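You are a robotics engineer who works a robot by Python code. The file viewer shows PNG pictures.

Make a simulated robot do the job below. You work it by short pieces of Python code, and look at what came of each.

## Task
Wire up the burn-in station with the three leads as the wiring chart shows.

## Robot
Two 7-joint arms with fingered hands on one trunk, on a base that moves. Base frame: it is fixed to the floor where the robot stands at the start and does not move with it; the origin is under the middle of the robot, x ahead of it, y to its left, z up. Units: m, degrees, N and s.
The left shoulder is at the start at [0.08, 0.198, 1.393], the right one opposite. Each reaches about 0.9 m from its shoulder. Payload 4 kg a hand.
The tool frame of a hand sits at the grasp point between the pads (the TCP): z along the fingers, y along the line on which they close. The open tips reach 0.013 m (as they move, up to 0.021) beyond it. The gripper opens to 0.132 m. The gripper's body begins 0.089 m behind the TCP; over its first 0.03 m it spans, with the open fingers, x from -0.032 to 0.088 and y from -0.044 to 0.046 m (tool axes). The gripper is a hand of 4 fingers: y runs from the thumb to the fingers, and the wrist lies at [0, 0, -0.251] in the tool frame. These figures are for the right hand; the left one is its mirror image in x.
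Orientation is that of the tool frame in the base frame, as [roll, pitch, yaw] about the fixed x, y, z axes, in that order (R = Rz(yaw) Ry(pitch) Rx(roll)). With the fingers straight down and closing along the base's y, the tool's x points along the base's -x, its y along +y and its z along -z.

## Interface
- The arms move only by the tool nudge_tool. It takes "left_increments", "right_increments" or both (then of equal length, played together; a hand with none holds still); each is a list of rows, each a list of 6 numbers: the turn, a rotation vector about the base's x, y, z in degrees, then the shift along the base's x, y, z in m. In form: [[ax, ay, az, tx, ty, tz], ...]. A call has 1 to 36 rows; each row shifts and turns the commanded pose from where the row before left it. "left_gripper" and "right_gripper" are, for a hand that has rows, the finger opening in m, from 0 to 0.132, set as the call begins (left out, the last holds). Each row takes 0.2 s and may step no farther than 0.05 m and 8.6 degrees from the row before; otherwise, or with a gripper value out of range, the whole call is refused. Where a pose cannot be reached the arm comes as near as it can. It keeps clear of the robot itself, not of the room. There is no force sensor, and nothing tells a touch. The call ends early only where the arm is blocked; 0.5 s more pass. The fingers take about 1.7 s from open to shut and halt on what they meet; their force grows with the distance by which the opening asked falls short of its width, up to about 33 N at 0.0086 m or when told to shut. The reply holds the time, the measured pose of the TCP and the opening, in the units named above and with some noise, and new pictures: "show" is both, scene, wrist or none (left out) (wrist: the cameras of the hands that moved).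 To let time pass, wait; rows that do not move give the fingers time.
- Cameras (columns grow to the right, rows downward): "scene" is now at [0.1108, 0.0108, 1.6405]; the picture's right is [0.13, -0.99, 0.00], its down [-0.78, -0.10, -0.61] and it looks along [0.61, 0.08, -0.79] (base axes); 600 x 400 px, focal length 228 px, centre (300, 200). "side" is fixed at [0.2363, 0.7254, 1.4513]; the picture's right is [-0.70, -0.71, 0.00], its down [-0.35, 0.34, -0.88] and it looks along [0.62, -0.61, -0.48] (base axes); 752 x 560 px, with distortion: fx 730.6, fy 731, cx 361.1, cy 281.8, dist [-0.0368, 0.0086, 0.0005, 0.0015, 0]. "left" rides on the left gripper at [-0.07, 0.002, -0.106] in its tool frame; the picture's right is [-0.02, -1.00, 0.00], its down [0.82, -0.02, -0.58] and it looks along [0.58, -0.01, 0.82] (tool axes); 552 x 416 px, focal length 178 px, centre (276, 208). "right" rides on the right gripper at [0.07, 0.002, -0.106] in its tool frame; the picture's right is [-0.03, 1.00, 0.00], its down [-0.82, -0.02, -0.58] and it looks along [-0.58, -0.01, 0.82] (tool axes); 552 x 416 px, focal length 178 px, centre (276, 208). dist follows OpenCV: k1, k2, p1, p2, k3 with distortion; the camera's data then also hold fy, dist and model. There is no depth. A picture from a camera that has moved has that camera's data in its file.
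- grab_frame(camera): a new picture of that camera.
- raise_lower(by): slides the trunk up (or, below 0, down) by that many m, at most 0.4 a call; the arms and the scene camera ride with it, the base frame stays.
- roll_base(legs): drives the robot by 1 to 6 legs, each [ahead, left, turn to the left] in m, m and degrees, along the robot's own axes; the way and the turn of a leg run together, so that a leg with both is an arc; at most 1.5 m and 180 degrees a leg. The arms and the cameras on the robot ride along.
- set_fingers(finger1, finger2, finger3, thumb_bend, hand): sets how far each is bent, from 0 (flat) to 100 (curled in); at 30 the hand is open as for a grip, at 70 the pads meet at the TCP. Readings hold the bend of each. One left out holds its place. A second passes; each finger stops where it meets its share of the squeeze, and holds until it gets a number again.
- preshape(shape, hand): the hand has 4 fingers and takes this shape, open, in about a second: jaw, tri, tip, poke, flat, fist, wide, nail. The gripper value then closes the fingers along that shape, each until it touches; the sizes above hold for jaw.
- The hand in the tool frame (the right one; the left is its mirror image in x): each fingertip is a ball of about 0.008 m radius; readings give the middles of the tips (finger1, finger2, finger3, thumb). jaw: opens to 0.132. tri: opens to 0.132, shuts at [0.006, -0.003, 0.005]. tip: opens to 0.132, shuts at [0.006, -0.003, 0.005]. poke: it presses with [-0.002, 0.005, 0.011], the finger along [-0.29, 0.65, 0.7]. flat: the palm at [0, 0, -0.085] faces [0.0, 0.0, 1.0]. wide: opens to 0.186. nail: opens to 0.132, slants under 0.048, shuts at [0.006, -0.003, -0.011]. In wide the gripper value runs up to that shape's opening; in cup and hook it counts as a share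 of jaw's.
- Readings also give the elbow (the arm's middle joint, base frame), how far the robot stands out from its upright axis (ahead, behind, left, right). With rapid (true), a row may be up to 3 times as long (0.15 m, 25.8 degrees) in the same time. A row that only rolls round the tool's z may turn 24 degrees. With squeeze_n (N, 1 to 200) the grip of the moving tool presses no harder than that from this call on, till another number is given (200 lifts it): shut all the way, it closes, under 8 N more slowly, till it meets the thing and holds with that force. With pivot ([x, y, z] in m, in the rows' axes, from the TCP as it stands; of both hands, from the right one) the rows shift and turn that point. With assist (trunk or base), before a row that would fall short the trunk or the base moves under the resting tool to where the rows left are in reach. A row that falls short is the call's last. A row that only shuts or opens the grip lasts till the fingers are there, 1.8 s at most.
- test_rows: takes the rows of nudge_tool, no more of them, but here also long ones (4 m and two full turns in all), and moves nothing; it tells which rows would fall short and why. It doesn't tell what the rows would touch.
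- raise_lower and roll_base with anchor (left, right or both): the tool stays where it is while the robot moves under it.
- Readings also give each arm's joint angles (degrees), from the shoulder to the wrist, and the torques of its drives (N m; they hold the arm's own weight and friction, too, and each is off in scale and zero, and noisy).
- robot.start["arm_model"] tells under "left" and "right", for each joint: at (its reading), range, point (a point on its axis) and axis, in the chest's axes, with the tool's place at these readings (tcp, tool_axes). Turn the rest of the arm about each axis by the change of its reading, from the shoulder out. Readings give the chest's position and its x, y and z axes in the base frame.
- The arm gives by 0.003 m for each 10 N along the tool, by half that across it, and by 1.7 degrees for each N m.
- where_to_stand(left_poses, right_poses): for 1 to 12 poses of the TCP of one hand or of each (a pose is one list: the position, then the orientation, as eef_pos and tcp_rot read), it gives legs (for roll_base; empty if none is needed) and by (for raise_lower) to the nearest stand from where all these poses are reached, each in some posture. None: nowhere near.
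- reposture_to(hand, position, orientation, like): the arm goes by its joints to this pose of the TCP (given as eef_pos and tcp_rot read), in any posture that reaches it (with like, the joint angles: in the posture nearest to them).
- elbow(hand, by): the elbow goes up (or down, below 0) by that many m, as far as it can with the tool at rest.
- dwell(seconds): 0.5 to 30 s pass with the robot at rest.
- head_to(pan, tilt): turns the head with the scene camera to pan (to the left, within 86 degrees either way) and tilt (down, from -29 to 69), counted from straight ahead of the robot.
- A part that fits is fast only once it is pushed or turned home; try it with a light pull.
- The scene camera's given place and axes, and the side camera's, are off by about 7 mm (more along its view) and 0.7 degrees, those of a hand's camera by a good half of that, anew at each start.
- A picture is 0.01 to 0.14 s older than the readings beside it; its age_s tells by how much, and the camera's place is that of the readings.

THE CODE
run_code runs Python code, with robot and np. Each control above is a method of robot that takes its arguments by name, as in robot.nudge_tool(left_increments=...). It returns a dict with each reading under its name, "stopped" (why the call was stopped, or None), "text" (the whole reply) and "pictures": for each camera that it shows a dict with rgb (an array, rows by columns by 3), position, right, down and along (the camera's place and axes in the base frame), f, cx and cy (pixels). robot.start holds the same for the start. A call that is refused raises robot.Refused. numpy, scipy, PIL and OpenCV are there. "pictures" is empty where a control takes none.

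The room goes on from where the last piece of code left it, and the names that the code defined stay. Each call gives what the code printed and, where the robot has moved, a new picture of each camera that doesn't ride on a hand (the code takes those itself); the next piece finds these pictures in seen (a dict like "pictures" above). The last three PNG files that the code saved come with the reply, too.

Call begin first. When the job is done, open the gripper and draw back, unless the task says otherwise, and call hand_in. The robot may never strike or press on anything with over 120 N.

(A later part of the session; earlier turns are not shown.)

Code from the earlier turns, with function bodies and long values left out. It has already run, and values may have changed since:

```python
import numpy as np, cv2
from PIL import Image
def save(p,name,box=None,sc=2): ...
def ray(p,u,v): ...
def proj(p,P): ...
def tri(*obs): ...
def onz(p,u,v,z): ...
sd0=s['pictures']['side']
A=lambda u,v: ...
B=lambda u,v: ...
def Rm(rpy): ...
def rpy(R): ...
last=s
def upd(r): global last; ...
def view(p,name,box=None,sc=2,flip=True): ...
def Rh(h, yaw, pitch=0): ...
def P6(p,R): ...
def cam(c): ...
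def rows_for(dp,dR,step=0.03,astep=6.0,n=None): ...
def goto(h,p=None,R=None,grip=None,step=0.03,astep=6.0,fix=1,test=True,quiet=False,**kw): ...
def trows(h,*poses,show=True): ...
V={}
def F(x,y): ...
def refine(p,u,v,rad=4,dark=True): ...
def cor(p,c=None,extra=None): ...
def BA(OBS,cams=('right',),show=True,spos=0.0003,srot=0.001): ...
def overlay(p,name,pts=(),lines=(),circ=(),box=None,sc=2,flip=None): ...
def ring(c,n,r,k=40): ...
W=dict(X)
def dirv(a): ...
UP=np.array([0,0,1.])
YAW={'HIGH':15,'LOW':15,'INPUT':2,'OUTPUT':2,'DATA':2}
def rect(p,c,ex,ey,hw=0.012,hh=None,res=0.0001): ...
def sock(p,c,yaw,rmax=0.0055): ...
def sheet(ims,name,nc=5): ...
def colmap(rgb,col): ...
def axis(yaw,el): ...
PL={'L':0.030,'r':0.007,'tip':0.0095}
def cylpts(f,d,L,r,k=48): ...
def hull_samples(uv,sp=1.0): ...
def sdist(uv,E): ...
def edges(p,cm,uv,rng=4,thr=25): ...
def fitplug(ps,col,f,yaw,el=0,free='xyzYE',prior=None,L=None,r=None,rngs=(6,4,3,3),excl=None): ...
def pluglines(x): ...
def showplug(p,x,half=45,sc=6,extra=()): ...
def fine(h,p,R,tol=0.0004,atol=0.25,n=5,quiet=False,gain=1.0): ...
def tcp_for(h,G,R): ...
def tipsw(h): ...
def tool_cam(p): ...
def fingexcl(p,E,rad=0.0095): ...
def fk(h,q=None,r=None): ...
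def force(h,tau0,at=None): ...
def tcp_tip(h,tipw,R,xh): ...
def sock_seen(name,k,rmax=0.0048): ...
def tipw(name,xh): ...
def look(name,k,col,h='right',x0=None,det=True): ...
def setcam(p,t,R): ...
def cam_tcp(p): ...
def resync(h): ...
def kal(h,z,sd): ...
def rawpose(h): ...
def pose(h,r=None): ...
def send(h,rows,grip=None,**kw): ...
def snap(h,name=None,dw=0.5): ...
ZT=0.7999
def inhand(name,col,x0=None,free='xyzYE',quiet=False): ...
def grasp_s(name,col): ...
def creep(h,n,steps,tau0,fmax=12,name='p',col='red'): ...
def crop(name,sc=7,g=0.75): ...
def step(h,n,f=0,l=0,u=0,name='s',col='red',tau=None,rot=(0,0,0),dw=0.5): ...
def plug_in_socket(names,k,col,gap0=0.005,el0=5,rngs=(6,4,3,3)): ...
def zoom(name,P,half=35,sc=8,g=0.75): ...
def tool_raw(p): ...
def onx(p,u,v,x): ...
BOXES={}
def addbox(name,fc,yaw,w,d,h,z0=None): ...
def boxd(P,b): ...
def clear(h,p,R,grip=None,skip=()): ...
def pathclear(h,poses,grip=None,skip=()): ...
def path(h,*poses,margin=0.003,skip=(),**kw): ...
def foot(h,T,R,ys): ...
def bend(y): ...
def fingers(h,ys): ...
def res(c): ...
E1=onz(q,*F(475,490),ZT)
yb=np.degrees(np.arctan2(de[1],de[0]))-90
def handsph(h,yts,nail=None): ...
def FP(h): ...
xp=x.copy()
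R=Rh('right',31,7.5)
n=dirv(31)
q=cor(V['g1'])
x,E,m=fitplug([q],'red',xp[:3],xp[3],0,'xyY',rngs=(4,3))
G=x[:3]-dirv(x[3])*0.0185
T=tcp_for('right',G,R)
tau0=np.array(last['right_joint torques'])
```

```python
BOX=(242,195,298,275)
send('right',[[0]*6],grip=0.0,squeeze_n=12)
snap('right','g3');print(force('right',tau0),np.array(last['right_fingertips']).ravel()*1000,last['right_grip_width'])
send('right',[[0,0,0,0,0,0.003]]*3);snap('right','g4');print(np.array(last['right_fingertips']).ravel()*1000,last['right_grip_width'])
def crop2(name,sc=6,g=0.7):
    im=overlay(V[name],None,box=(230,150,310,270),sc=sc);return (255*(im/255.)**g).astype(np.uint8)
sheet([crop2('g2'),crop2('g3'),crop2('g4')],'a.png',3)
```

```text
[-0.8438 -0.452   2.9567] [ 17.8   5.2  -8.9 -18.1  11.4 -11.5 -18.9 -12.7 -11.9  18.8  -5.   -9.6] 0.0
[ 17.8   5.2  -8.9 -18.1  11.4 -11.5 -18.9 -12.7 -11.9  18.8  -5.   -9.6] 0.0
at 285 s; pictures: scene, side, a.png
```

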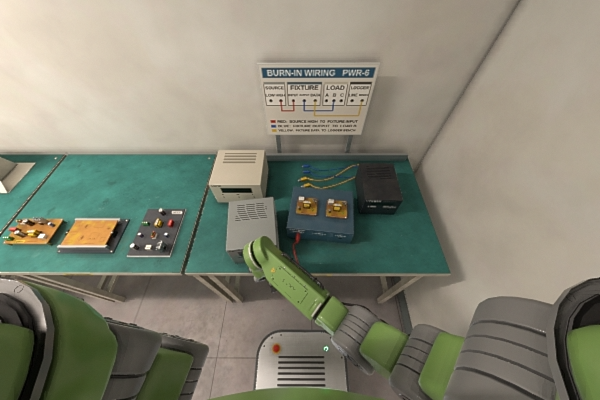

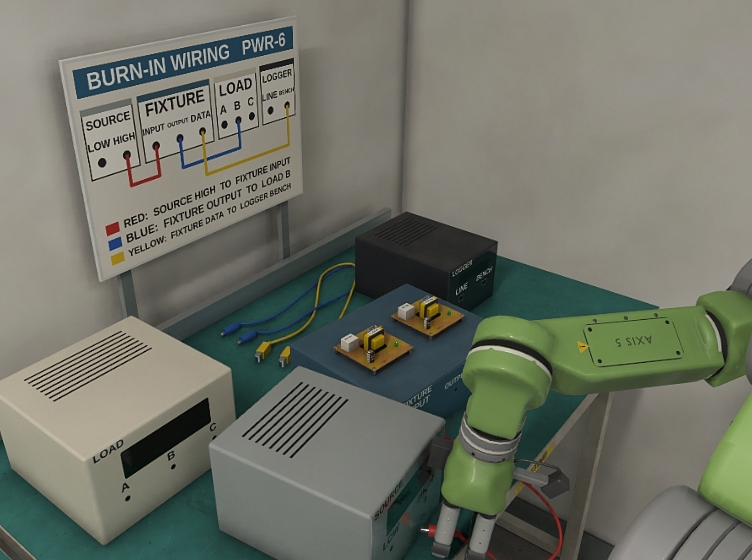

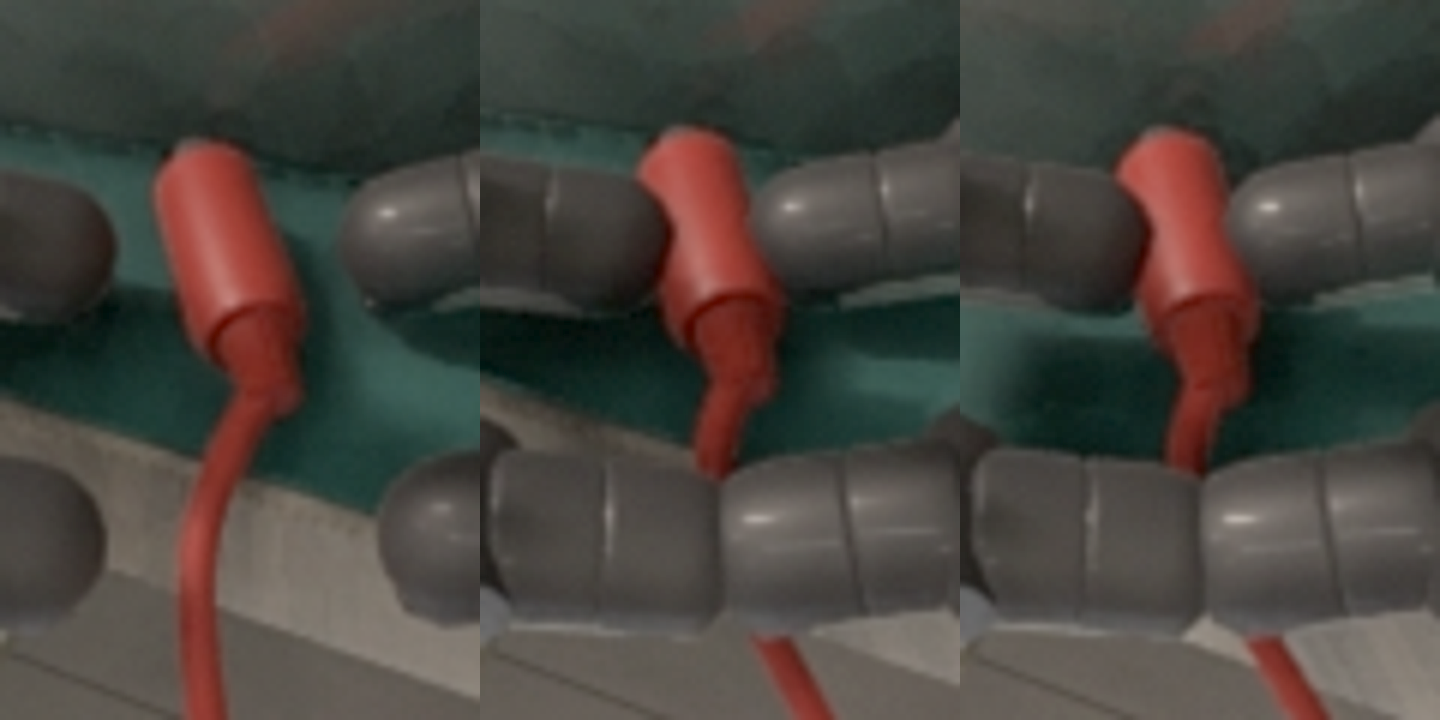

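```python
PL.update(L=0.0257,r=0.0062)
def fitfree(name,col,x0,free,prior=None):
    q=tool_cam(cor(V[name]));return fitplug([q],col,x0[:3],x0[3],x0[4],free,excl=fingexcl,rngs=(4,3,3),prior=prior)
q=cor(V['g2']);xw,E,m=fitplug([q],'red',x[:3],x[3],0,'xyY',rngs=(4,3));t,Rr=V['g2']['tcp'];M=Rh('right',0)@Rr.T
fh=M@(xw[:3]-t);ah=M@axis(xw[3],0);print(fh*1000,ah);SG=(fh[0]-0.018)/ah[0];print(SG)
x0=np.r_[fh,np.degrees(np.arctan2(ah[1],ah[0])),np.degrees(np.arcsin(ah[2]))]
def inhand(name,col,x0=None,free='xyzYE',quiet=False):
    global XH
    q=tool_cam(cor(V[name]))
    if x0 is None: x0=XH
    pr=lambda y:[(y[0]-SG*axis(y[3],y[4])[0]-0.018)/0.0002]
    x,E,m=fitplug([q],col,x0[:3],x0[3],x0[4],free,excl=fingexcl,rngs=(4,3,3),prior=pr)
    a=axis(x[3],x[4])
    if len(E[0])>20: XH=x.copy()
    if not quiet: print(name,'pinch mm',((x[:3]-a*SG)*1000).round(1),'yaw,el',x[3:5].round(1),'res',round(m,2),len(E[0]),'tip',((x[:3]+a*PL['tip'])*1000).round(1))
    im=showplug(q,x,35,8);u,v=proj(q,x[:3]-axis(x[3],x[4])*0.01);u,v=int(u),int(v)
    for e in E[0]: cv2.circle(im,(int(559-(e[0]-u+35)*8),int(559-(e[1]-v+35)*8)),1,(255,255,0),-1)
    return x,im
ims=[inhand('g2','red',x0)[1],inhand('g3','red')[1],inhand('g4','red')[1]]
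send('right',[[0,0,0,0,0,0.0005]]*3,squeeze_n=25);snap('right','g5',1.0);print(np.array(last['right_fingertips']).ravel()*1000)
ims.append(inhand('g5','red')[1]);sheet(ims,'a.png',2)
```

```text
[32.3813  2.2221  5.5943] [ 0.9768  0.1724 -0.127 ]
0.014722756944103844
g2 pinch mm [18.  -0.3  7.7] yaw,el [ 9.7 -8.9] res 0.14 91 tip [41.6  3.8  3.9]
g3 pinch mm [18.  -0.3  9.6] yaw,el [ 8.6 -8.5] res 0.22 49 tip [41.7  3.2  6. ]
g4 pinch mm [18.  -0.1  9.2] yaw,el [ 7.9 -7.6] res 0.21 49 tip [41.8  3.2  6. ]
[ 18.5   4.2 -10.2 -18.1  11.4 -11.5 -17.8 -11.1 -12.3  18.7  -4.8 -10.8]
g5 pinch mm [18.  -0.1 10. ] yaw,el [ 4.5 -6.6] res 0.12 45 tip [42.   1.8  7.2]
at 287 s; pictures: scene, side, a.png
```

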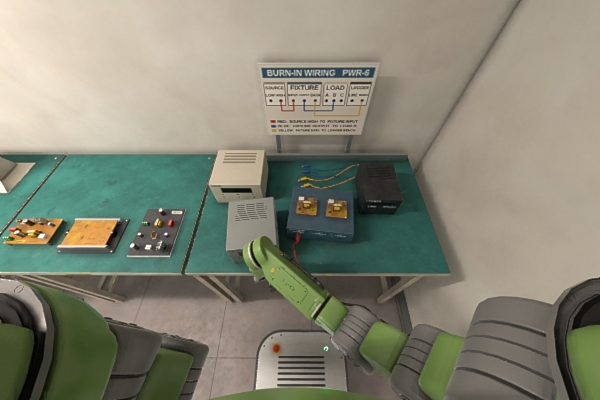

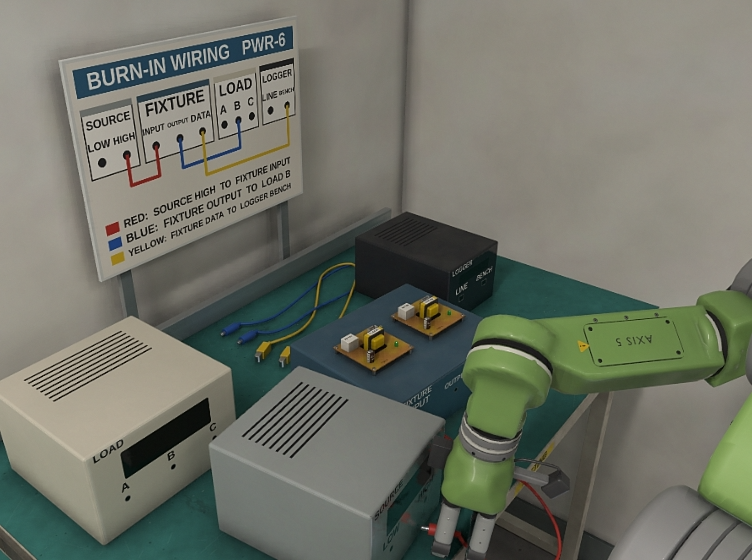

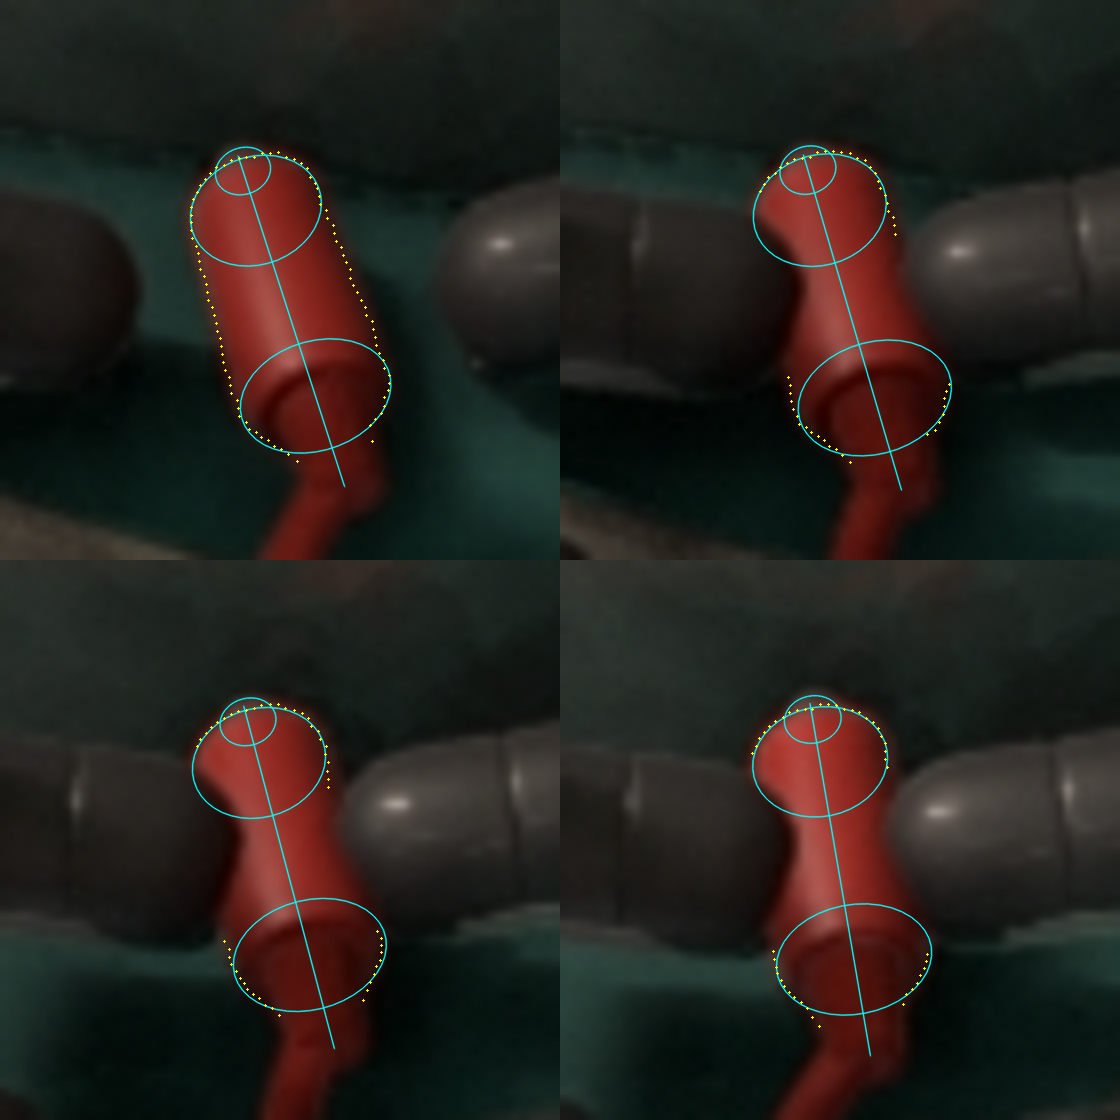

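```python
def R_for(h,k,xh,dyaw=0,dpit=0):
    return Rh(h,YAW[k]-xh[3]+dyaw,-xh[4]+dpit)
n=dirv(14.6);R=R_for('right','HIGH',XH)
T=tcp_tip('right',W['HIGH']-n*0.016,R,XH);print(T,clear('right',T+n*0.0255,R))
p0,R0=pose('right')
path('right',(p0+[-0.006,-0.002,0.02],R0),(T-n*0.004,R),(T,R),step=0.008,astep=3,margin=0.001)
xh,S,e,ims=look('i1','HIGH','red')
REF={}
def mkref(name,k,P):
    q=cor(V[name]);REF[k]=rect(q,P+UP*0.019,dirv(YAW[k]-90),-UP,0.019,0.009,0.0002).astype(np.float32).mean(2)
def track(name,k):
    q=cor(V[name]);ex=dirv(YAW[k]-90);g=rect(q,W[k]+UP*0.019,ex,-UP,0.025,0.015,0.0002).astype(np.float32).mean(2)
    hp=lambda a:cv2.GaussianBlur(a,(0,0),2)-cv2.GaussianBlur(a,(0,0),12)
    m=cv2.matchTemplate(hp(g),hp(REF[k]),cv2.TM_CCOEFF_NORMED);_,mx,_,(i,j)=cv2.minMaxLoc(m)
    P=W[k]+ex*(i-30)*0.0002-UP*(j-30)*0.0002;o=q['position'];d=P-o
    return o+d*(W[k][2]-o[2])/d[2],mx
mkref('i1','HIGH',sock_seen('i1','HIGH')[1]);print(track('i1','HIGH'))
sheet(ims,'a.png',2);Image.fromarray(REF['HIGH'].astype(np.uint8)*2).save('b.png')
```

```text
[0.5513 0.238  0.8328] {'fixture': 0.0965783700339302, 'boards': 0.15461492092489199, 'source': 0.002341303754061686, 'load': 0.26333139158828234, 'logger': 0.37145488273830346, 'chart': 0.5299029837627175, 'rail': 0.5212292209650885, 'bench': 0.03378192042081809}
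Traceback (most recent call last):
  File "code63", line 7, in <module>
    path('right',(p0+[-0.006,-0.002,0.02],R0),(T-n*0.004,R),(T,R),step=0.008,astep=3,margin=0.001)
    ~~~~^^^^^^^^^^^^^^^^^^^^^^^^^^^^^^^^^^^^^^^^^^^^^^^^^^^^^^^^^^^^^^^^^^^^^^^^^^^^^^^^^^^^^^^^^^
  File "code44", line 47, in path
    if w[0]<margin: raise RuntimeError(f'too near {w}')
                    ^^^^^^^^^^^^^^^^^^^^^^^^^^^^^^^^^^^
RuntimeError: too near (0.0009, 'source', np.float64(0.07))
at 287 s; pictures: none, as the robot has not moved
```

```python
path('right',(p0+[-0.006,-0.002,0.02],R0),(T-n*0.004,R),(T,R),step=0.008,astep=3,margin=0.0)
xh,S,e,ims=look('i1','HIGH','red')
REF={}
def mkref(name,k,P):
    q=cor(V[name]);REF[k]=rect(q,P+UP*0.019,dirv(YAW[k]-90),-UP,0.019,0.009,0.0002).astype(np.float32).mean(2)
def track(name,k):
    q=cor(V[name]);ex=dirv(YAW[k]-90);g=rect(q,W[k]+UP*0.019,ex,-UP,0.025,0.015,0.0002).astype(np.float32).mean(2)
    hp=lambda a:cv2.GaussianBlur(a,(0,0),2)-cv2.GaussianBlur(a,(0,0),12)
    m=cv2.matchTemplate(hp(g),hp(REF[k]),cv2.TM_CCOEFF_NORMED);_,mx,_,(i,j)=cv2.minMaxLoc(m)
    P=W[k]+ex*(i-30)*0.0002-UP*(j-30)*0.0002;o=q['position'];d=P-o
    return o+d*(W[k][2]-o[2])/d[2],mx
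mkref('i1','HIGH',sock_seen('i1','HIGH')[1]);print(track('i1','HIGH'))
sheet(ims,'a.png',2);Image.fromarray(REF['HIGH'].astype(np.uint8)*2).save('b.png')
```

```text
right at [0.5514 0.2379 0.8333] q [-52.3, -0.2, 20.5, 76.5, 137.9, 112.7, 102.2] clear (0.0009, 'source', np.float64(0.07))
i1 pinch mm [18.  -0.2 10.4] yaw,el [ 3.9 -7.8] res 0.14 45 tip [41.9  1.5  7.1]
 socket seen [0.6056 0.2504 0.8448] vs map mm [-1.0587 -0.6283  0.    ] q 0.02
 tip->socket fwd,left,up mm [14.215   0.0792 -0.3503] plug yaw,el 14.2 -1.0 tips [-0.0181  0.0114 -0.0115 -0.0178 -0.0111 -0.0123]
(array([0.6058, 0.2504, 0.8448]), 0.9604963660240173)
at 291 s; pictures: scene, side, a.png, b.png
```

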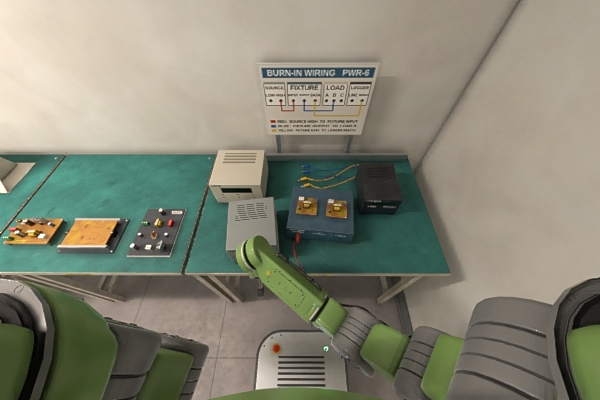

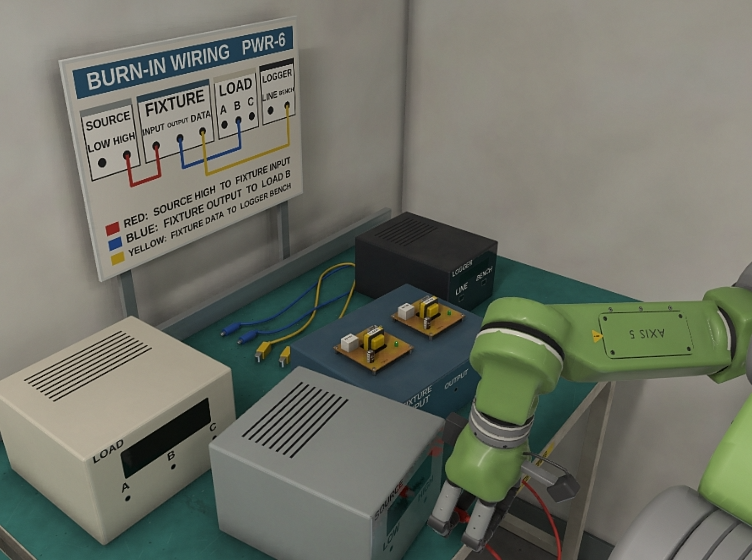

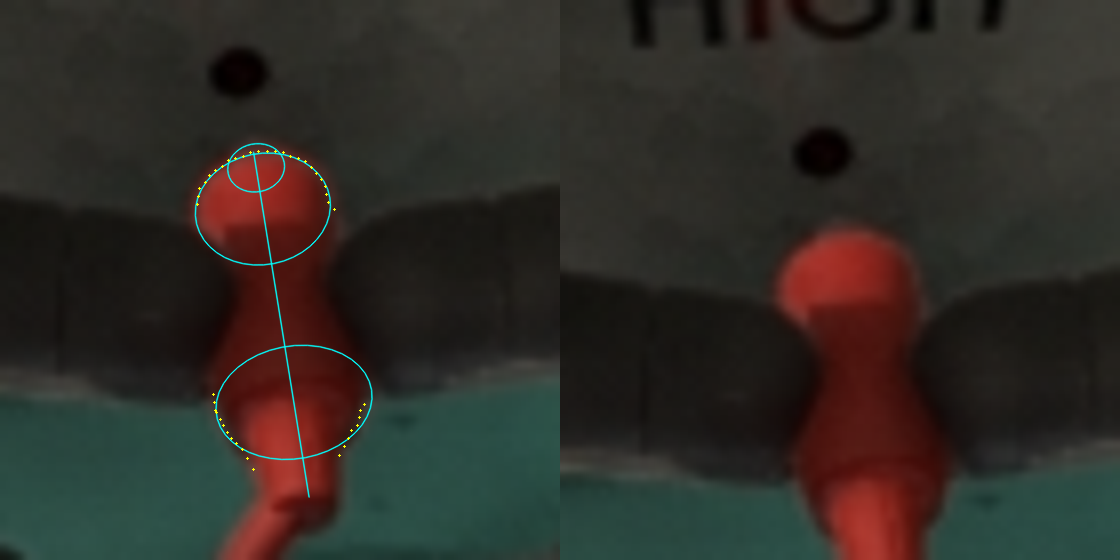

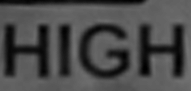

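```python
def state(name,k,col,h='right'):
    xh,_=inhand(name,col,quiet=True);tp,a=tipw(name,xh);S,mx=track(name,k)
    n=dirv(YAW[k]);l=dirv(YAW[k]+90);e=S-tp;e=np.array([e@n,e@l,e[2]])*1000
    print('   tip->sock',e.round(1),'match',round(mx,2),'plug yaw/el',round(np.degrees(np.arctan2(a[1],a[0]))-YAW[k],1),round(np.degrees(np.arcsin(a[2])),1),'pinch',((xh[:3]-axis(xh[3],xh[4])*SG)*1000).round(1))
    return e
def approach(k,col,steps,h='right',uoff=0.4,fstop=2.0):
    global tau0
    n=dirv(YAW[k]);snap(h,'a_');e=state('a_',k,col);names=[]
    for i,f in enumerate(steps):
        l=np.clip(e[1]*0.8,-2,2) if abs(e[1])>0.2 else 0;u=np.clip((e[2]+uoff)*0.6,-1.5,1.5) if abs(e[2]+uoff)>0.3 else 0
        if i==0: tau0=np.array(last[h+'_joint torques'])
        Fl=step(h,n,f,l,u,f'a{i}',col=None);e=state(f'a{i}',k,col);names.append(f'a{i}')
        if e[0]>4: tau0=np.array(last[h+'_joint torques'])
        elif np.linalg.norm(Fl)>fstop: break
    return names
names=approach('HIGH','red',[5,4,2,2,1.5,1.5,1.5,1.5])
BOX=(245,205,295,285);sheet([crop(a,5) for a in names[-6:]],'a.png',6)
```

```text
tip->sock [14.4  0.  -0.5] match 0.95 plug yaw/el -0.2 -0.0 pinch [18.  -0.2 10.1]
a0 tcp [0.5567 0.239  0.833 ] F [-0.  -0.3  0. ] [-18.1  11.4 -11.5 -17.8 -11.1 -12.3]
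   tip->sock [10.6  0.4 -0.2] match 0.94 plug yaw/el -0.9 -0.4 pinch [18.  -0.2 10.2]
a1 tcp [0.5608 0.2399 0.833 ] F [ 0.7  0.7 -1.3] [-18.1  11.4 -11.5 -17.8 -11.1 -12.3]
   tip->sock [ 6.6  0.2 -0.1] match 0.94 plug yaw/el -0.9 -1.0 pinch [18.  -0.1 10.3]
a2 tcp [0.5625 0.2405 0.8332] F [-1.  -0.9  1.8] [-18.1  11.4 -11.5 -17.8 -11.1 -12.3]
   tip->sock [ 4.3  0.6 -0.3] match 0.93 plug yaw/el -0.7 -0.8 pinch [18.  -0.1 10.3]
a3 tcp [0.5638 0.2417 0.833 ] F [ 0.  -0.2 -0.1] [-18.1  11.4 -11.5 -17.8 -11.1 -12.3]
   tip->sock [ 3.3  0.1 -0.2] match 0.94 plug yaw/el -1.0 -0.6 pinch [18.  -0.1 10.3]
a4 tcp [0.5653 0.2417 0.8323] F [-0.8  1.7 -1.1] [-18.1  11.4 -11.5 -17.8 -11.1 -12.3]
   tip->sock [ 1.9  0.9 -1. ] match 0.93 plug yaw/el -2.7 2.2 pinch [18.   0.  10.5]
at 297 s; pictures: scene, side, a.png
```

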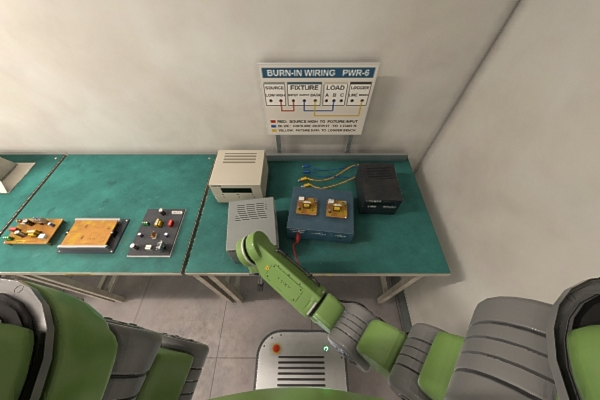

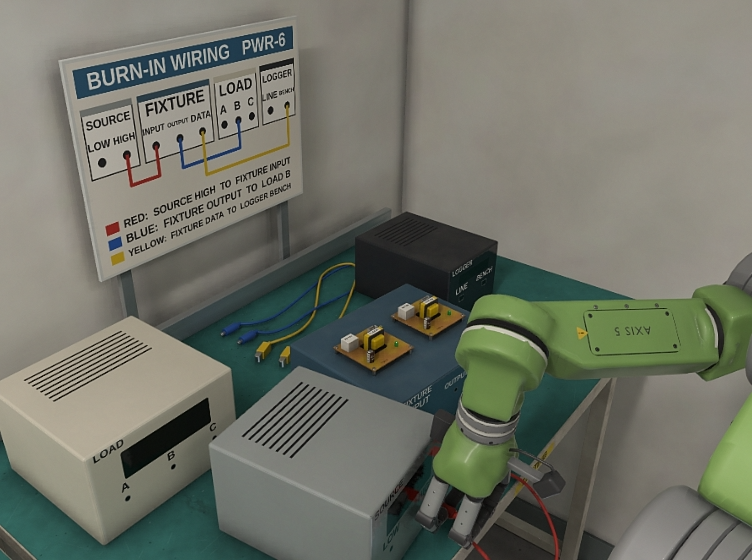

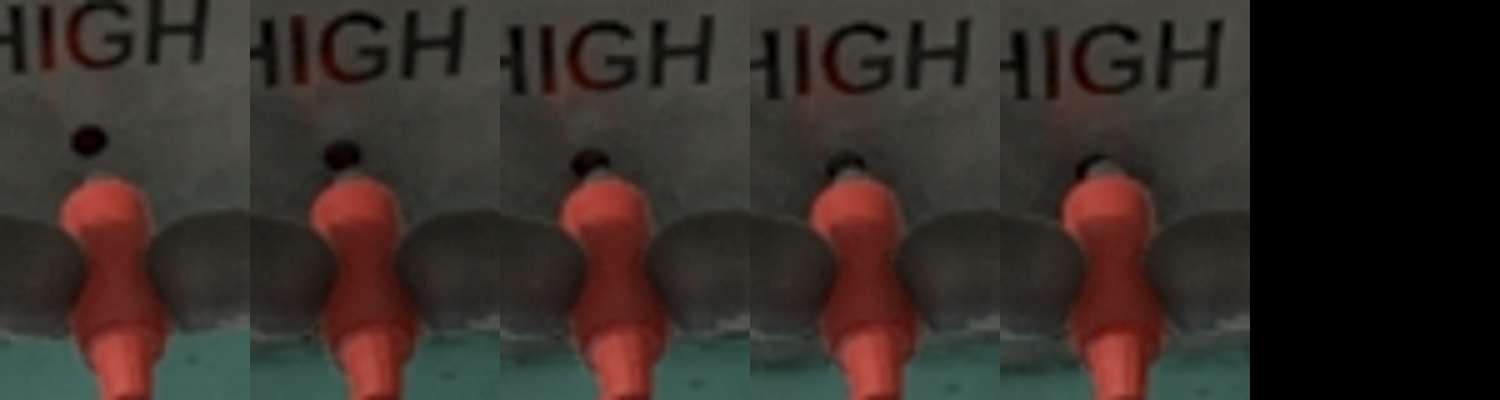

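```python
p=snap('side','sd1');q=cor(p);u,v=[int(a) for a in proj(q,W['HIGH'])]
a=overlay(q,None,box=(u-25,v-25,u+35,v+25),sc=14);a=(255*(a/255.)**0.7).astype(np.uint8);Image.fromarray(a).save('b.png')
ims=[]
for nme in['a2','a3','a4']:
    im=overlay(V[nme],None,box=(258,232,290,264),sc=16);ims.append((255*np.clip(im/200.,0,1)**0.6).astype(np.uint8))
sheet(ims,'a.png',3)
```

```text
at 297 s; pictures: scene, side, b.png, a.png
```

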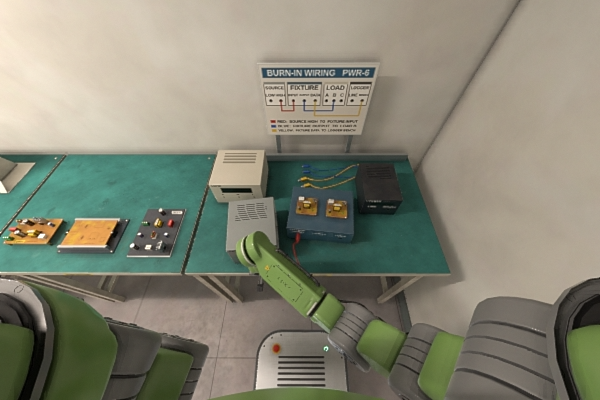

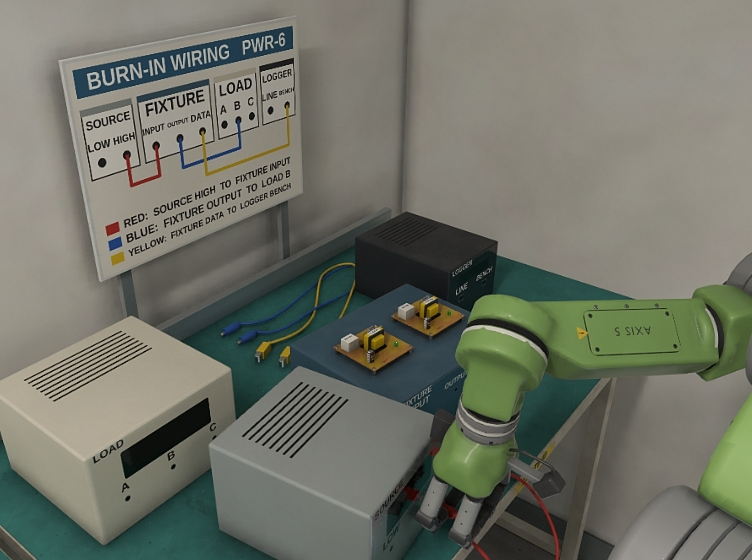

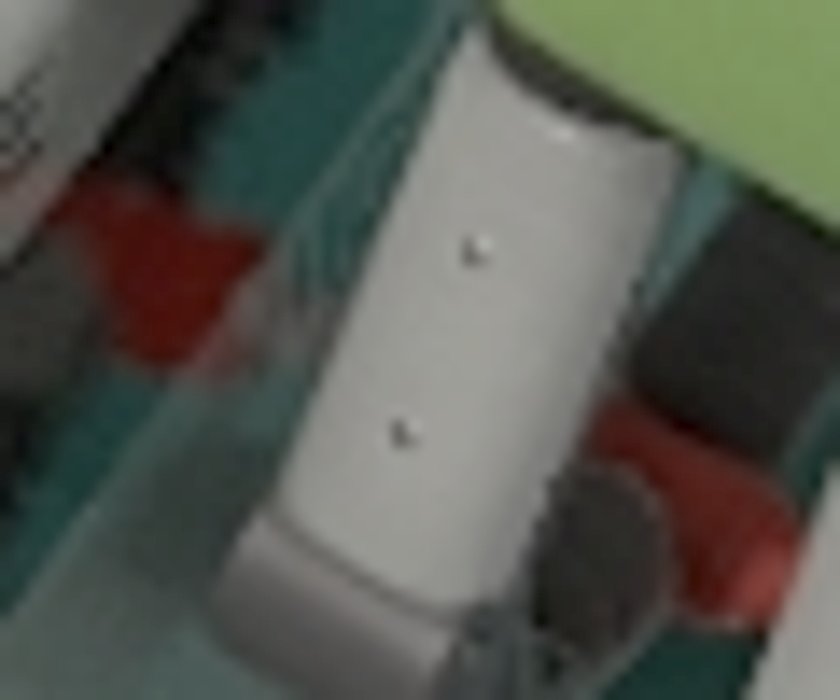

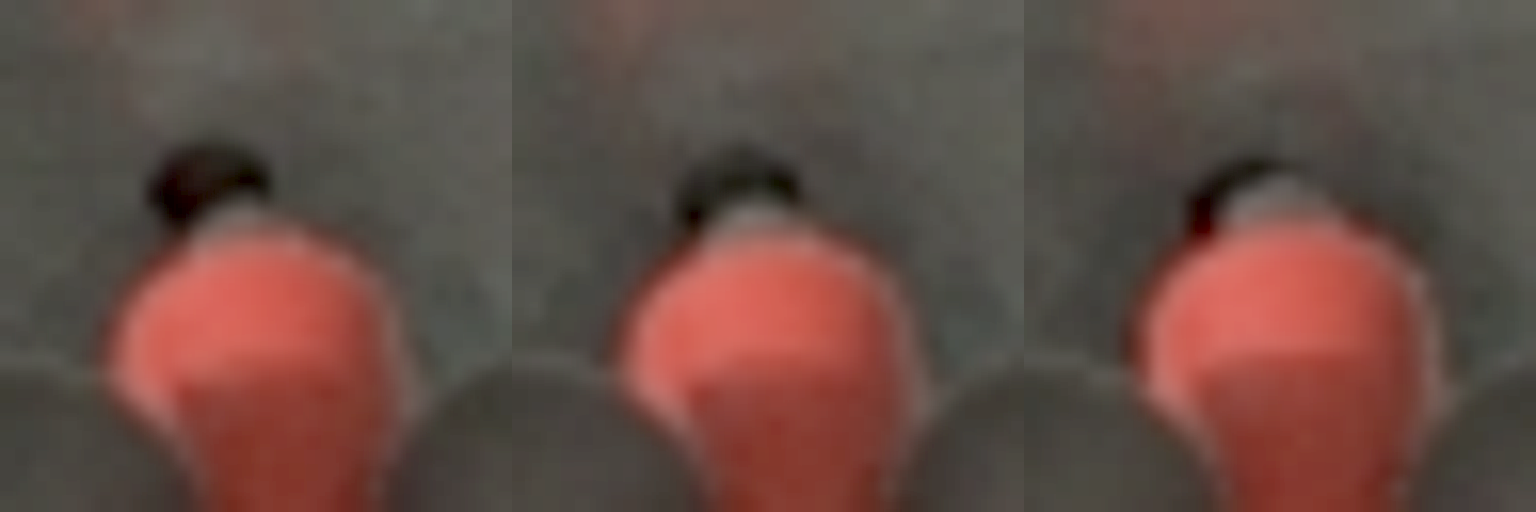

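```python
def zm(nme,box=(254,226,294,270),sc=9):
    im=overlay(V[nme],None,box=box,sc=sc);return (255*np.clip(im/200.,0,1)**0.6).astype(np.uint8)
names=[]
for i,(f,l,u) in enumerate([(0,1.0,0.8),(1.5,0,0),(1.5,0,0),(1.5,0,0)]):
    Fl=step('right',n,f,l,u,f'b{i}',col=None);state(f'b{i}','HIGH','red');names.append(f'b{i}')
    if abs(Fl[0])>6: break
sheet([zm(a) for a in names],'a.png',4)
```

```text
b0 tcp [0.5649 0.2426 0.8334] F [-0.1 -0.4 -0.2] [-18.1  11.4 -11.5 -17.8 -11.1 -12.3]
   tip->sock [ 2.3 -0.5 -2. ] match 0.93 plug yaw/el -2.7 2.3 pinch [18.  -0.  10.5]
b1 tcp [0.5662 0.243  0.833 ] F [-1.5 -1.1 -1.1] [-18.1  11.4 -11.5 -17.8 -11.1 -12.3]
   tip->sock [ 1.3 -0.9 -1. ] match 0.94 plug yaw/el -2.6 1.1 pinch [18.  -0.2 10.3]
b2 tcp [0.5667 0.2438 0.833 ] F [-2.9 -1.6 -2.2] [-18.1  11.4 -11.5 -17.8 -11.1 -12.3]
   tip->sock [-0.3 -0.7 -0.8] match 0.93 plug yaw/el -3.0 0.7 pinch [18.  -0.3 10.3]
b3 tcp [0.5681 0.244  0.8326] F [-4.7 -0.2 -1.7] [-18.1  11.4 -11.5 -17.8 -11.1 -12.3]
   tip->sock [-1.7 -0.6 -0.6] match 0.94 plug yaw/el -2.7 1.6 pinch [18.  -0.3 10.1]
at 301 s; pictures: scene, side, a.png
```

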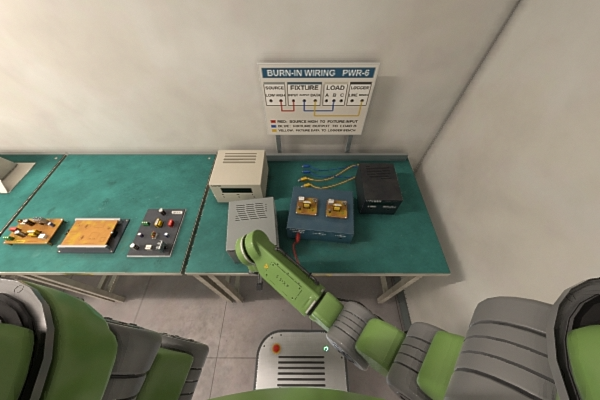

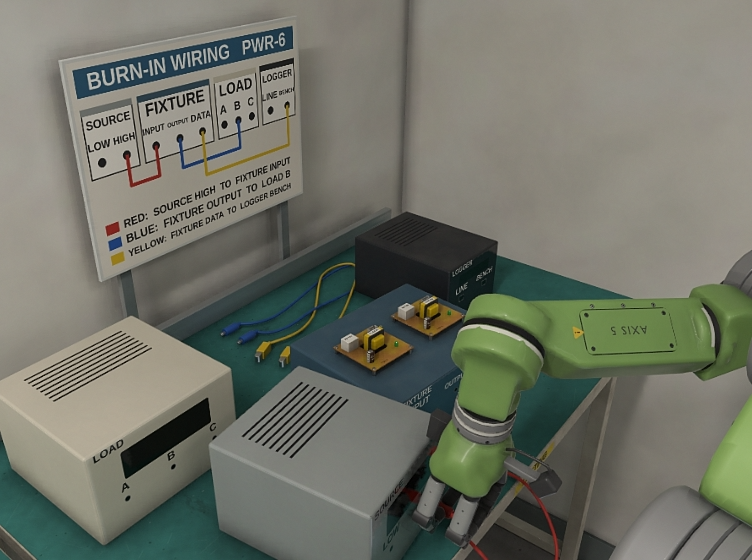

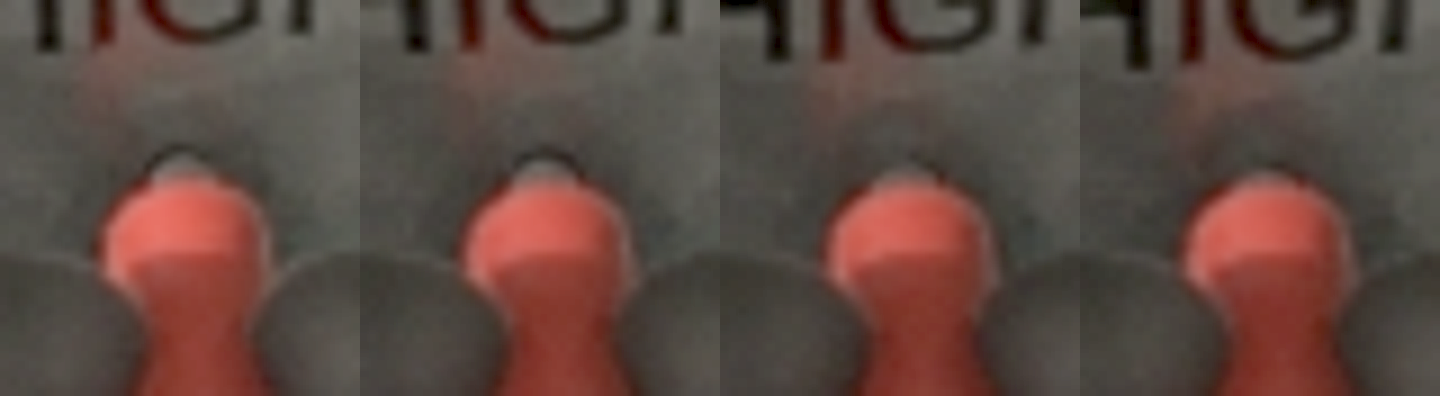

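```python
names=[]
for i in range(9):
    Fl=step('right',n,1.5,0,0,f'c_{i}',col=None);e=state(f'c_{i}','HIGH','red');names.append(f'c_{i}')
    if abs(Fl[0])>15 or XH[2]-axis(XH[3],XH[4])[2]*SG<0.0075: break
sheet([zm(a,(250,210,298,275),6) for a in names],'a.png',5)
```

```text
c_0 tcp [0.5688 0.2443 0.8325] F [-5.3 -0.9 -2.7] [-18.1  11.4 -11.5 -17.8 -11.1 -12.3]
   tip->sock [-2.5 -0.6  0.1] match 0.93 plug yaw/el -3.1 -0.1 pinch [18.  -0.3 10.4]
c_1 tcp [0.5691 0.2448 0.8326] F [-8.6 -1.4 -1.1] [-18.1  11.4 -11.5 -17.8 -11.1 -12.3]
   tip->sock [-2.4 -1.  -1.4] match 0.93 plug yaw/el -3.2 4.9 pinch [18.  -0.4  9.5]
c_2 tcp [0.57   0.245  0.8327] F [-11.6  -1.2  -2. ] [-18.4   9.8 -10.5 -17.8 -11.1 -12.3]
   tip->sock [-3.6 -0.7 -0.5] match 0.93 plug yaw/el -3.4 2.3 pinch [18.  -0.4  9.6]
c_3 tcp [0.5708 0.245  0.8329] F [-13.5  -1.4  -1.4] [-18.4   9.8 -10.5 -17.8 -11.1 -12.3]
   tip->sock [-4.1 -0.5 -1. ] match 0.93 plug yaw/el -3.4 4.4 pinch [18.  -0.5  9.1]
c_4 tcp [0.5717 0.245  0.8329] F [-16.8  -1.2  -0.5] [-18.4   9.8 -10.5 -17.8 -11.1 -12.3]
   tip->sock [-4.5 -0.8 -0.7] match 0.92 plug yaw/el -3.2 3.6 pinch [18.  -0.4  9.2]
at 306 s; pictures: scene, side, a.png
```

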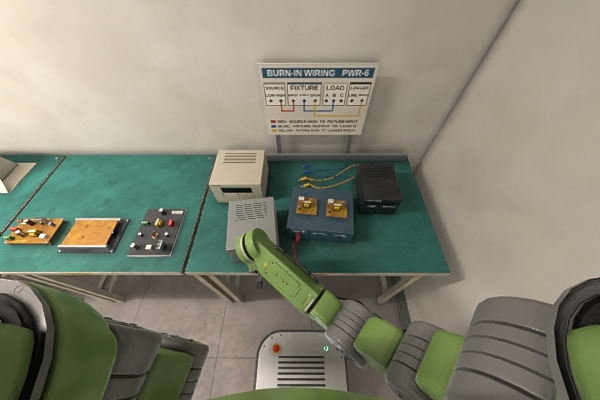

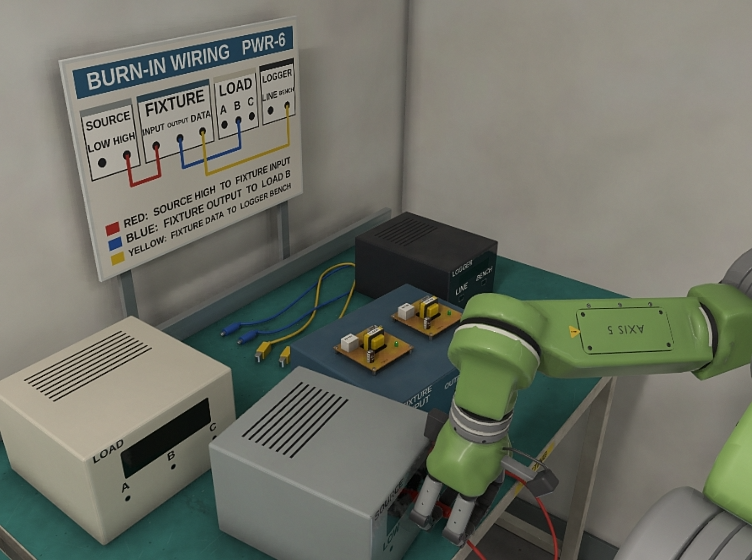

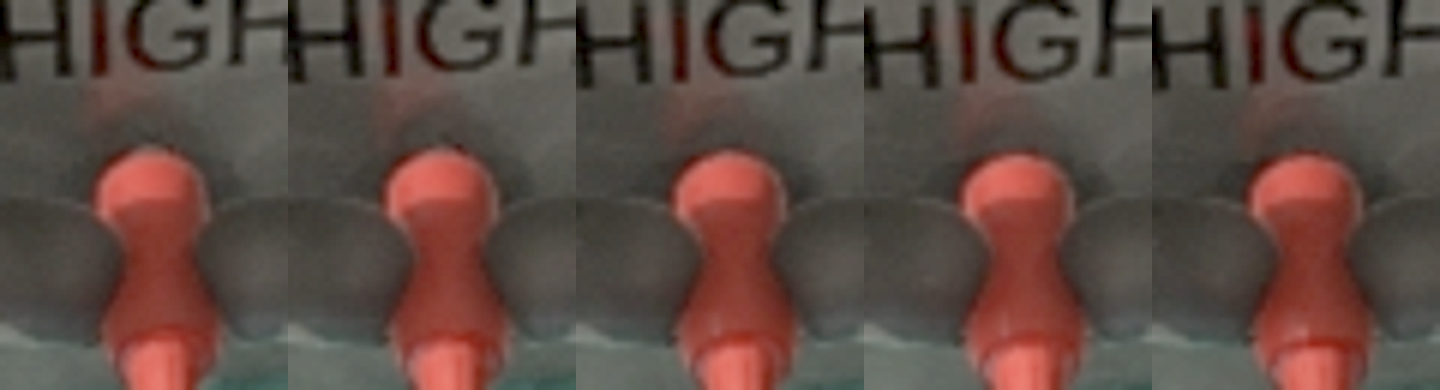

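```python
SB={'source':(235,380,355,465),'fixture':(330,290,470,375),'load':(20,320,160,405),'logger':(360,212,450,260)}
def moved(k,p=None):
    p=p or cam('side');x0,y0,x1,y1=SB[k]
    a=cv2.cvtColor(sd0['rgb'],cv2.COLOR_RGB2GRAY)[y0:y1,x0:x1].astype(np.float32);b=cv2.cvtColor(p['rgb'],cv2.COLOR_RGB2GRAY)[y0:y1,x0:x1].astype(np.float32)
    M=np.eye(2,3,dtype=np.float32)
    try: cc,M=cv2.findTransformECC(a,b,M,cv2.MOTION_TRANSLATION,(3,50,1e-5))
    except Exception: return None
    return M[:,2].round(2),round(cc,2)
print(moved('source'),moved('fixture'))
names=[]
for i in range(5):
    Fl=step('right',n,1.5,0,0,f'c_{i}',col=None);e=state(f'c_{i}','HIGH','red');names.append(f'c_{i}');mv=moved('source');print('   source',mv)
    if abs(Fl[0])>23 or XH[2]-axis(XH[3],XH[4])[2]*SG<0.0065 or np.abs(mv[0]).max()>0.8: break
sheet([zm(a,(250,210,298,275),6) for a in names],'a.png',5)
```

```text
(array([ 0.01, -0.04], dtype=float32), 1.0) (array([-0.33,  0.05], dtype=float32), 0.82)
c_0 tcp [0.5725 0.2454 0.8327] F [-18.5   0.4   0.1] [-18.   11.6 -10.7 -17.8 -11.1 -12.3]
   tip->sock [-6.2 -0.4  0.5] match 0.93 plug yaw/el -2.2 0.7 pinch [18.  -0.4  9.3]
   source (array([ 0.01, -0.04], dtype=float32), 1.0)
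c_1 tcp [0.573  0.2456 0.8326] F [-18.8   0.1  -0.6] [-17.6  11.3 -10.8 -17.8 -11.1 -12.3]
   tip->sock [-6.7 -0.5  0.5] match 0.93 plug yaw/el -2.2 0.8 pinch [18.  -0.4  9.3]
   source (array([ 0.01, -0.02], dtype=float32), 1.0)
c_2 tcp [0.5748 0.246  0.8332] F [-13.6   0.   -1.1] [-17.6  11.3 -10.8 -17.8 -11.1 -12.3]
   tip->sock [-9.4 -0.4 -0.1] match 0.93 plug yaw/el -2.3 1.9 pinch [18.  -0.4  9. ]
   source (array([ 0.02, -0.03], dtype=float32), 1.0)
c_3 tcp [0.5758 0.2463 0.8334] F [-18.4  -1.2   2. ] [-17.5  10.4 -11.3 -17.8 -11.1 -12.3]
   tip->sock [-9.1 -0.3 -0.5] match 0.93 plug yaw/el -2.2 2.3 pinch [18.  -0.5  9. ]
   source (array([ 0.02, -0.04], dtype=float32), 1.0)
c_4 tcp [0.5764 0.2464 0.8334] F [-20.2  -0.8   2. ] [-17.5  10.4 -11.3 -17.8 -11.1 -12.3]
   tip->sock [-9.2 -0.3 -0.5] match 0.93 plug yaw/el -2.4 2.3 pinch [18.  -0.5  8.9]
   source (array([ 0.02, -0.04], dtype=float32), 1.0)
at 311 s; pictures: scene, side, a.png
```

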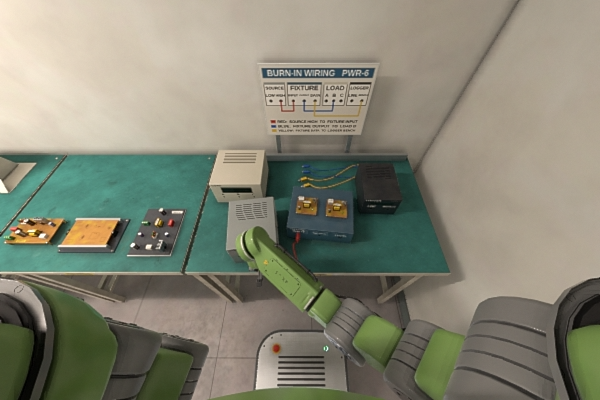

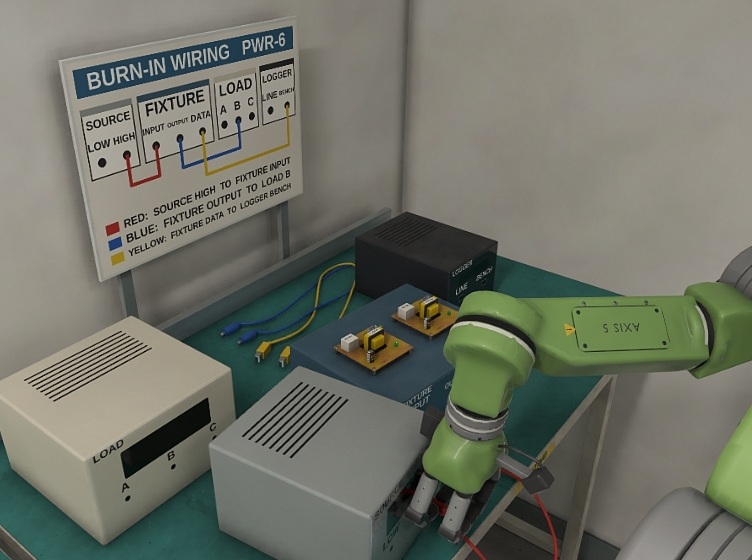

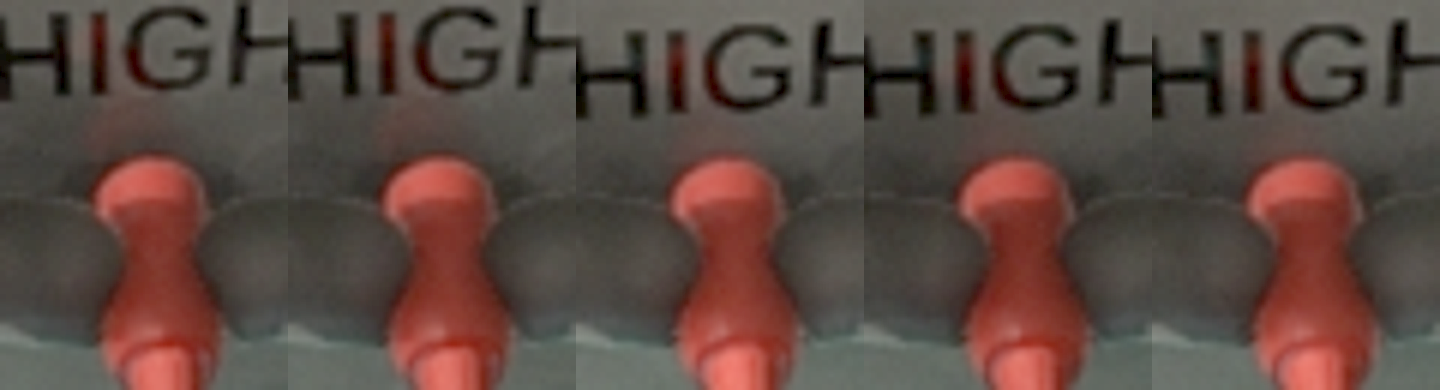

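```python
def unload(h,n,target=0.0,k=None,col=None,nmax=12):
    for i in range(nmax):
        Fw=force(h,tau0,tipsw(h)[1:3].mean(0))@n
        if Fw>target-0.8: break
        step(h,n,-float(np.clip((target-Fw)*0.3,0.7,3)),0,0,'ul',col=None)
        if k: state('ul',k,col)
unload('right',n,4.0,'HIGH','red')
step('right',n,1.5,0,0,'ul',col=None);state('ul','HIGH','red')
```

```text
ul tcp [0.5743 0.246  0.8335] F [-14.3  -2.4  -0.6] [-17.5  10.4 -11.3 -17.5 -12.2 -12.2]
   tip->sock [-8.9 -0.2 -0.5] match 0.92 plug yaw/el -3.0 2.2 pinch [18.  -0.6  8.9]
ul tcp [0.5732 0.2458 0.8335] F [-8.4 -2.2 -0.6] [-17.5  10.4 -11.3 -17.5 -12.2 -12.2]
   tip->sock [-8.5 -0.4 -0.5] match 0.9 plug yaw/el -2.6 2.1 pinch [18.  -0.5  8.9]
ul tcp [0.5749 0.2464 0.8337] F [-4.2 -2.  -2. ] [-17.5  10.4 -11.3 -17.5 -12.2 -12.2]
   tip->sock [-8.7 -0.2 -0.4] match 0.93 plug yaw/el -2.9 0.9 pinch [18.  -0.6  9.1]
ul tcp [0.5739 0.2458 0.8337] F [ 2.2 -0.9 -2. ] [-18.1  11.4 -10.6 -17.2 -11.3 -11.5]
   tip->sock [-8.7 -0.5 -0.3] match 0.92 plug yaw/el -2.4 0.1 pinch [18.  -0.5  9.4]
ul tcp [0.5739 0.2457 0.8338] F [ 4.9 -0.8 -2.3] [-18.1  11.4 -10.6 -17.2 -11.3 -11.5]
   tip->sock [-8.3 -0.3 -0.1] match 0.93 plug yaw/el -2.5 -1.8 pinch [18.  -0.5  9.9]
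ul tcp [0.575  0.2459 0.8338] F [ 0.8 -1.1 -0.8] [-18.1  11.4 -10.6 -17.2 -11.3 -11.5]
   tip->sock [-8.6 -0.4 -0.2] match 0.93 plug yaw/el -2.6 -1.3 pinch [18.  -0.5  9.8]
at 317 s; pictures: scene, side
```

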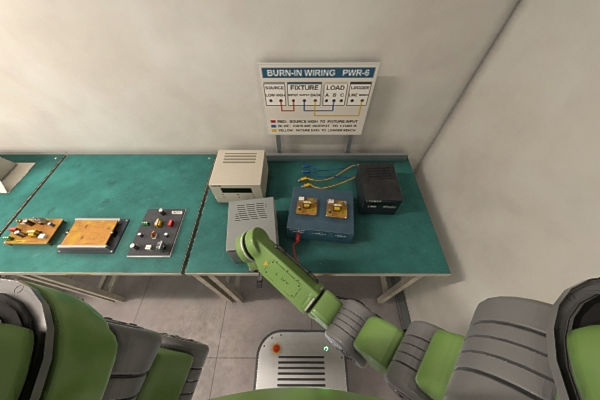

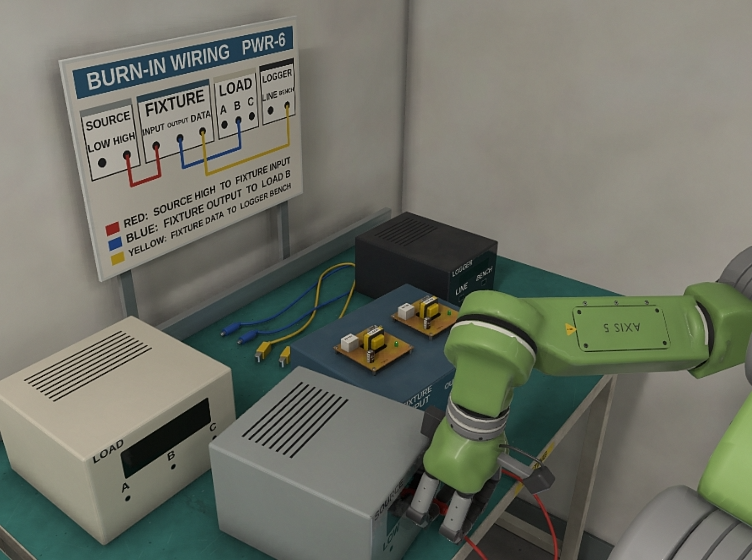

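```python
send('right',[[0]*6],grip=0.026);upd(robot.dwell(seconds=0.5))
send('right',rows_for(-n*0.005,[0,0,0],step=0.003));snap('right','t0')
send('right',rows_for(-n*0.008+UP*0.035,[0,0,0],step=0.008))
path('right',([0.55,0.21,0.90],Rh('right',40,5)),([0.565,0.20,0.94],Rh('right',85,8)),step=0.015)
snap('right','t1');PL.update(L=0.0263,r=0.0064)
x,ims=plug_in_socket(['t0','t1'],'HIGH','red',0.0,0)
view(V['t1'],'a.png');sheet([zoom('t1',W['HIGH']),ims[1]],'b.png',2)
```

```text
right at [0.5652 0.2    0.9384] q [-41.8, -15.4, 44.9, 82.6, 135.3, 133.6, 6.7] clear (0.007, 'source', np.float64(1.57))
gap mm -0.4 yaw-socket -2.2 el -0.0 front [0.6069 0.2515 0.8444] res 0.16
at 325 s; pictures: scene, side, a.png, b.png
```

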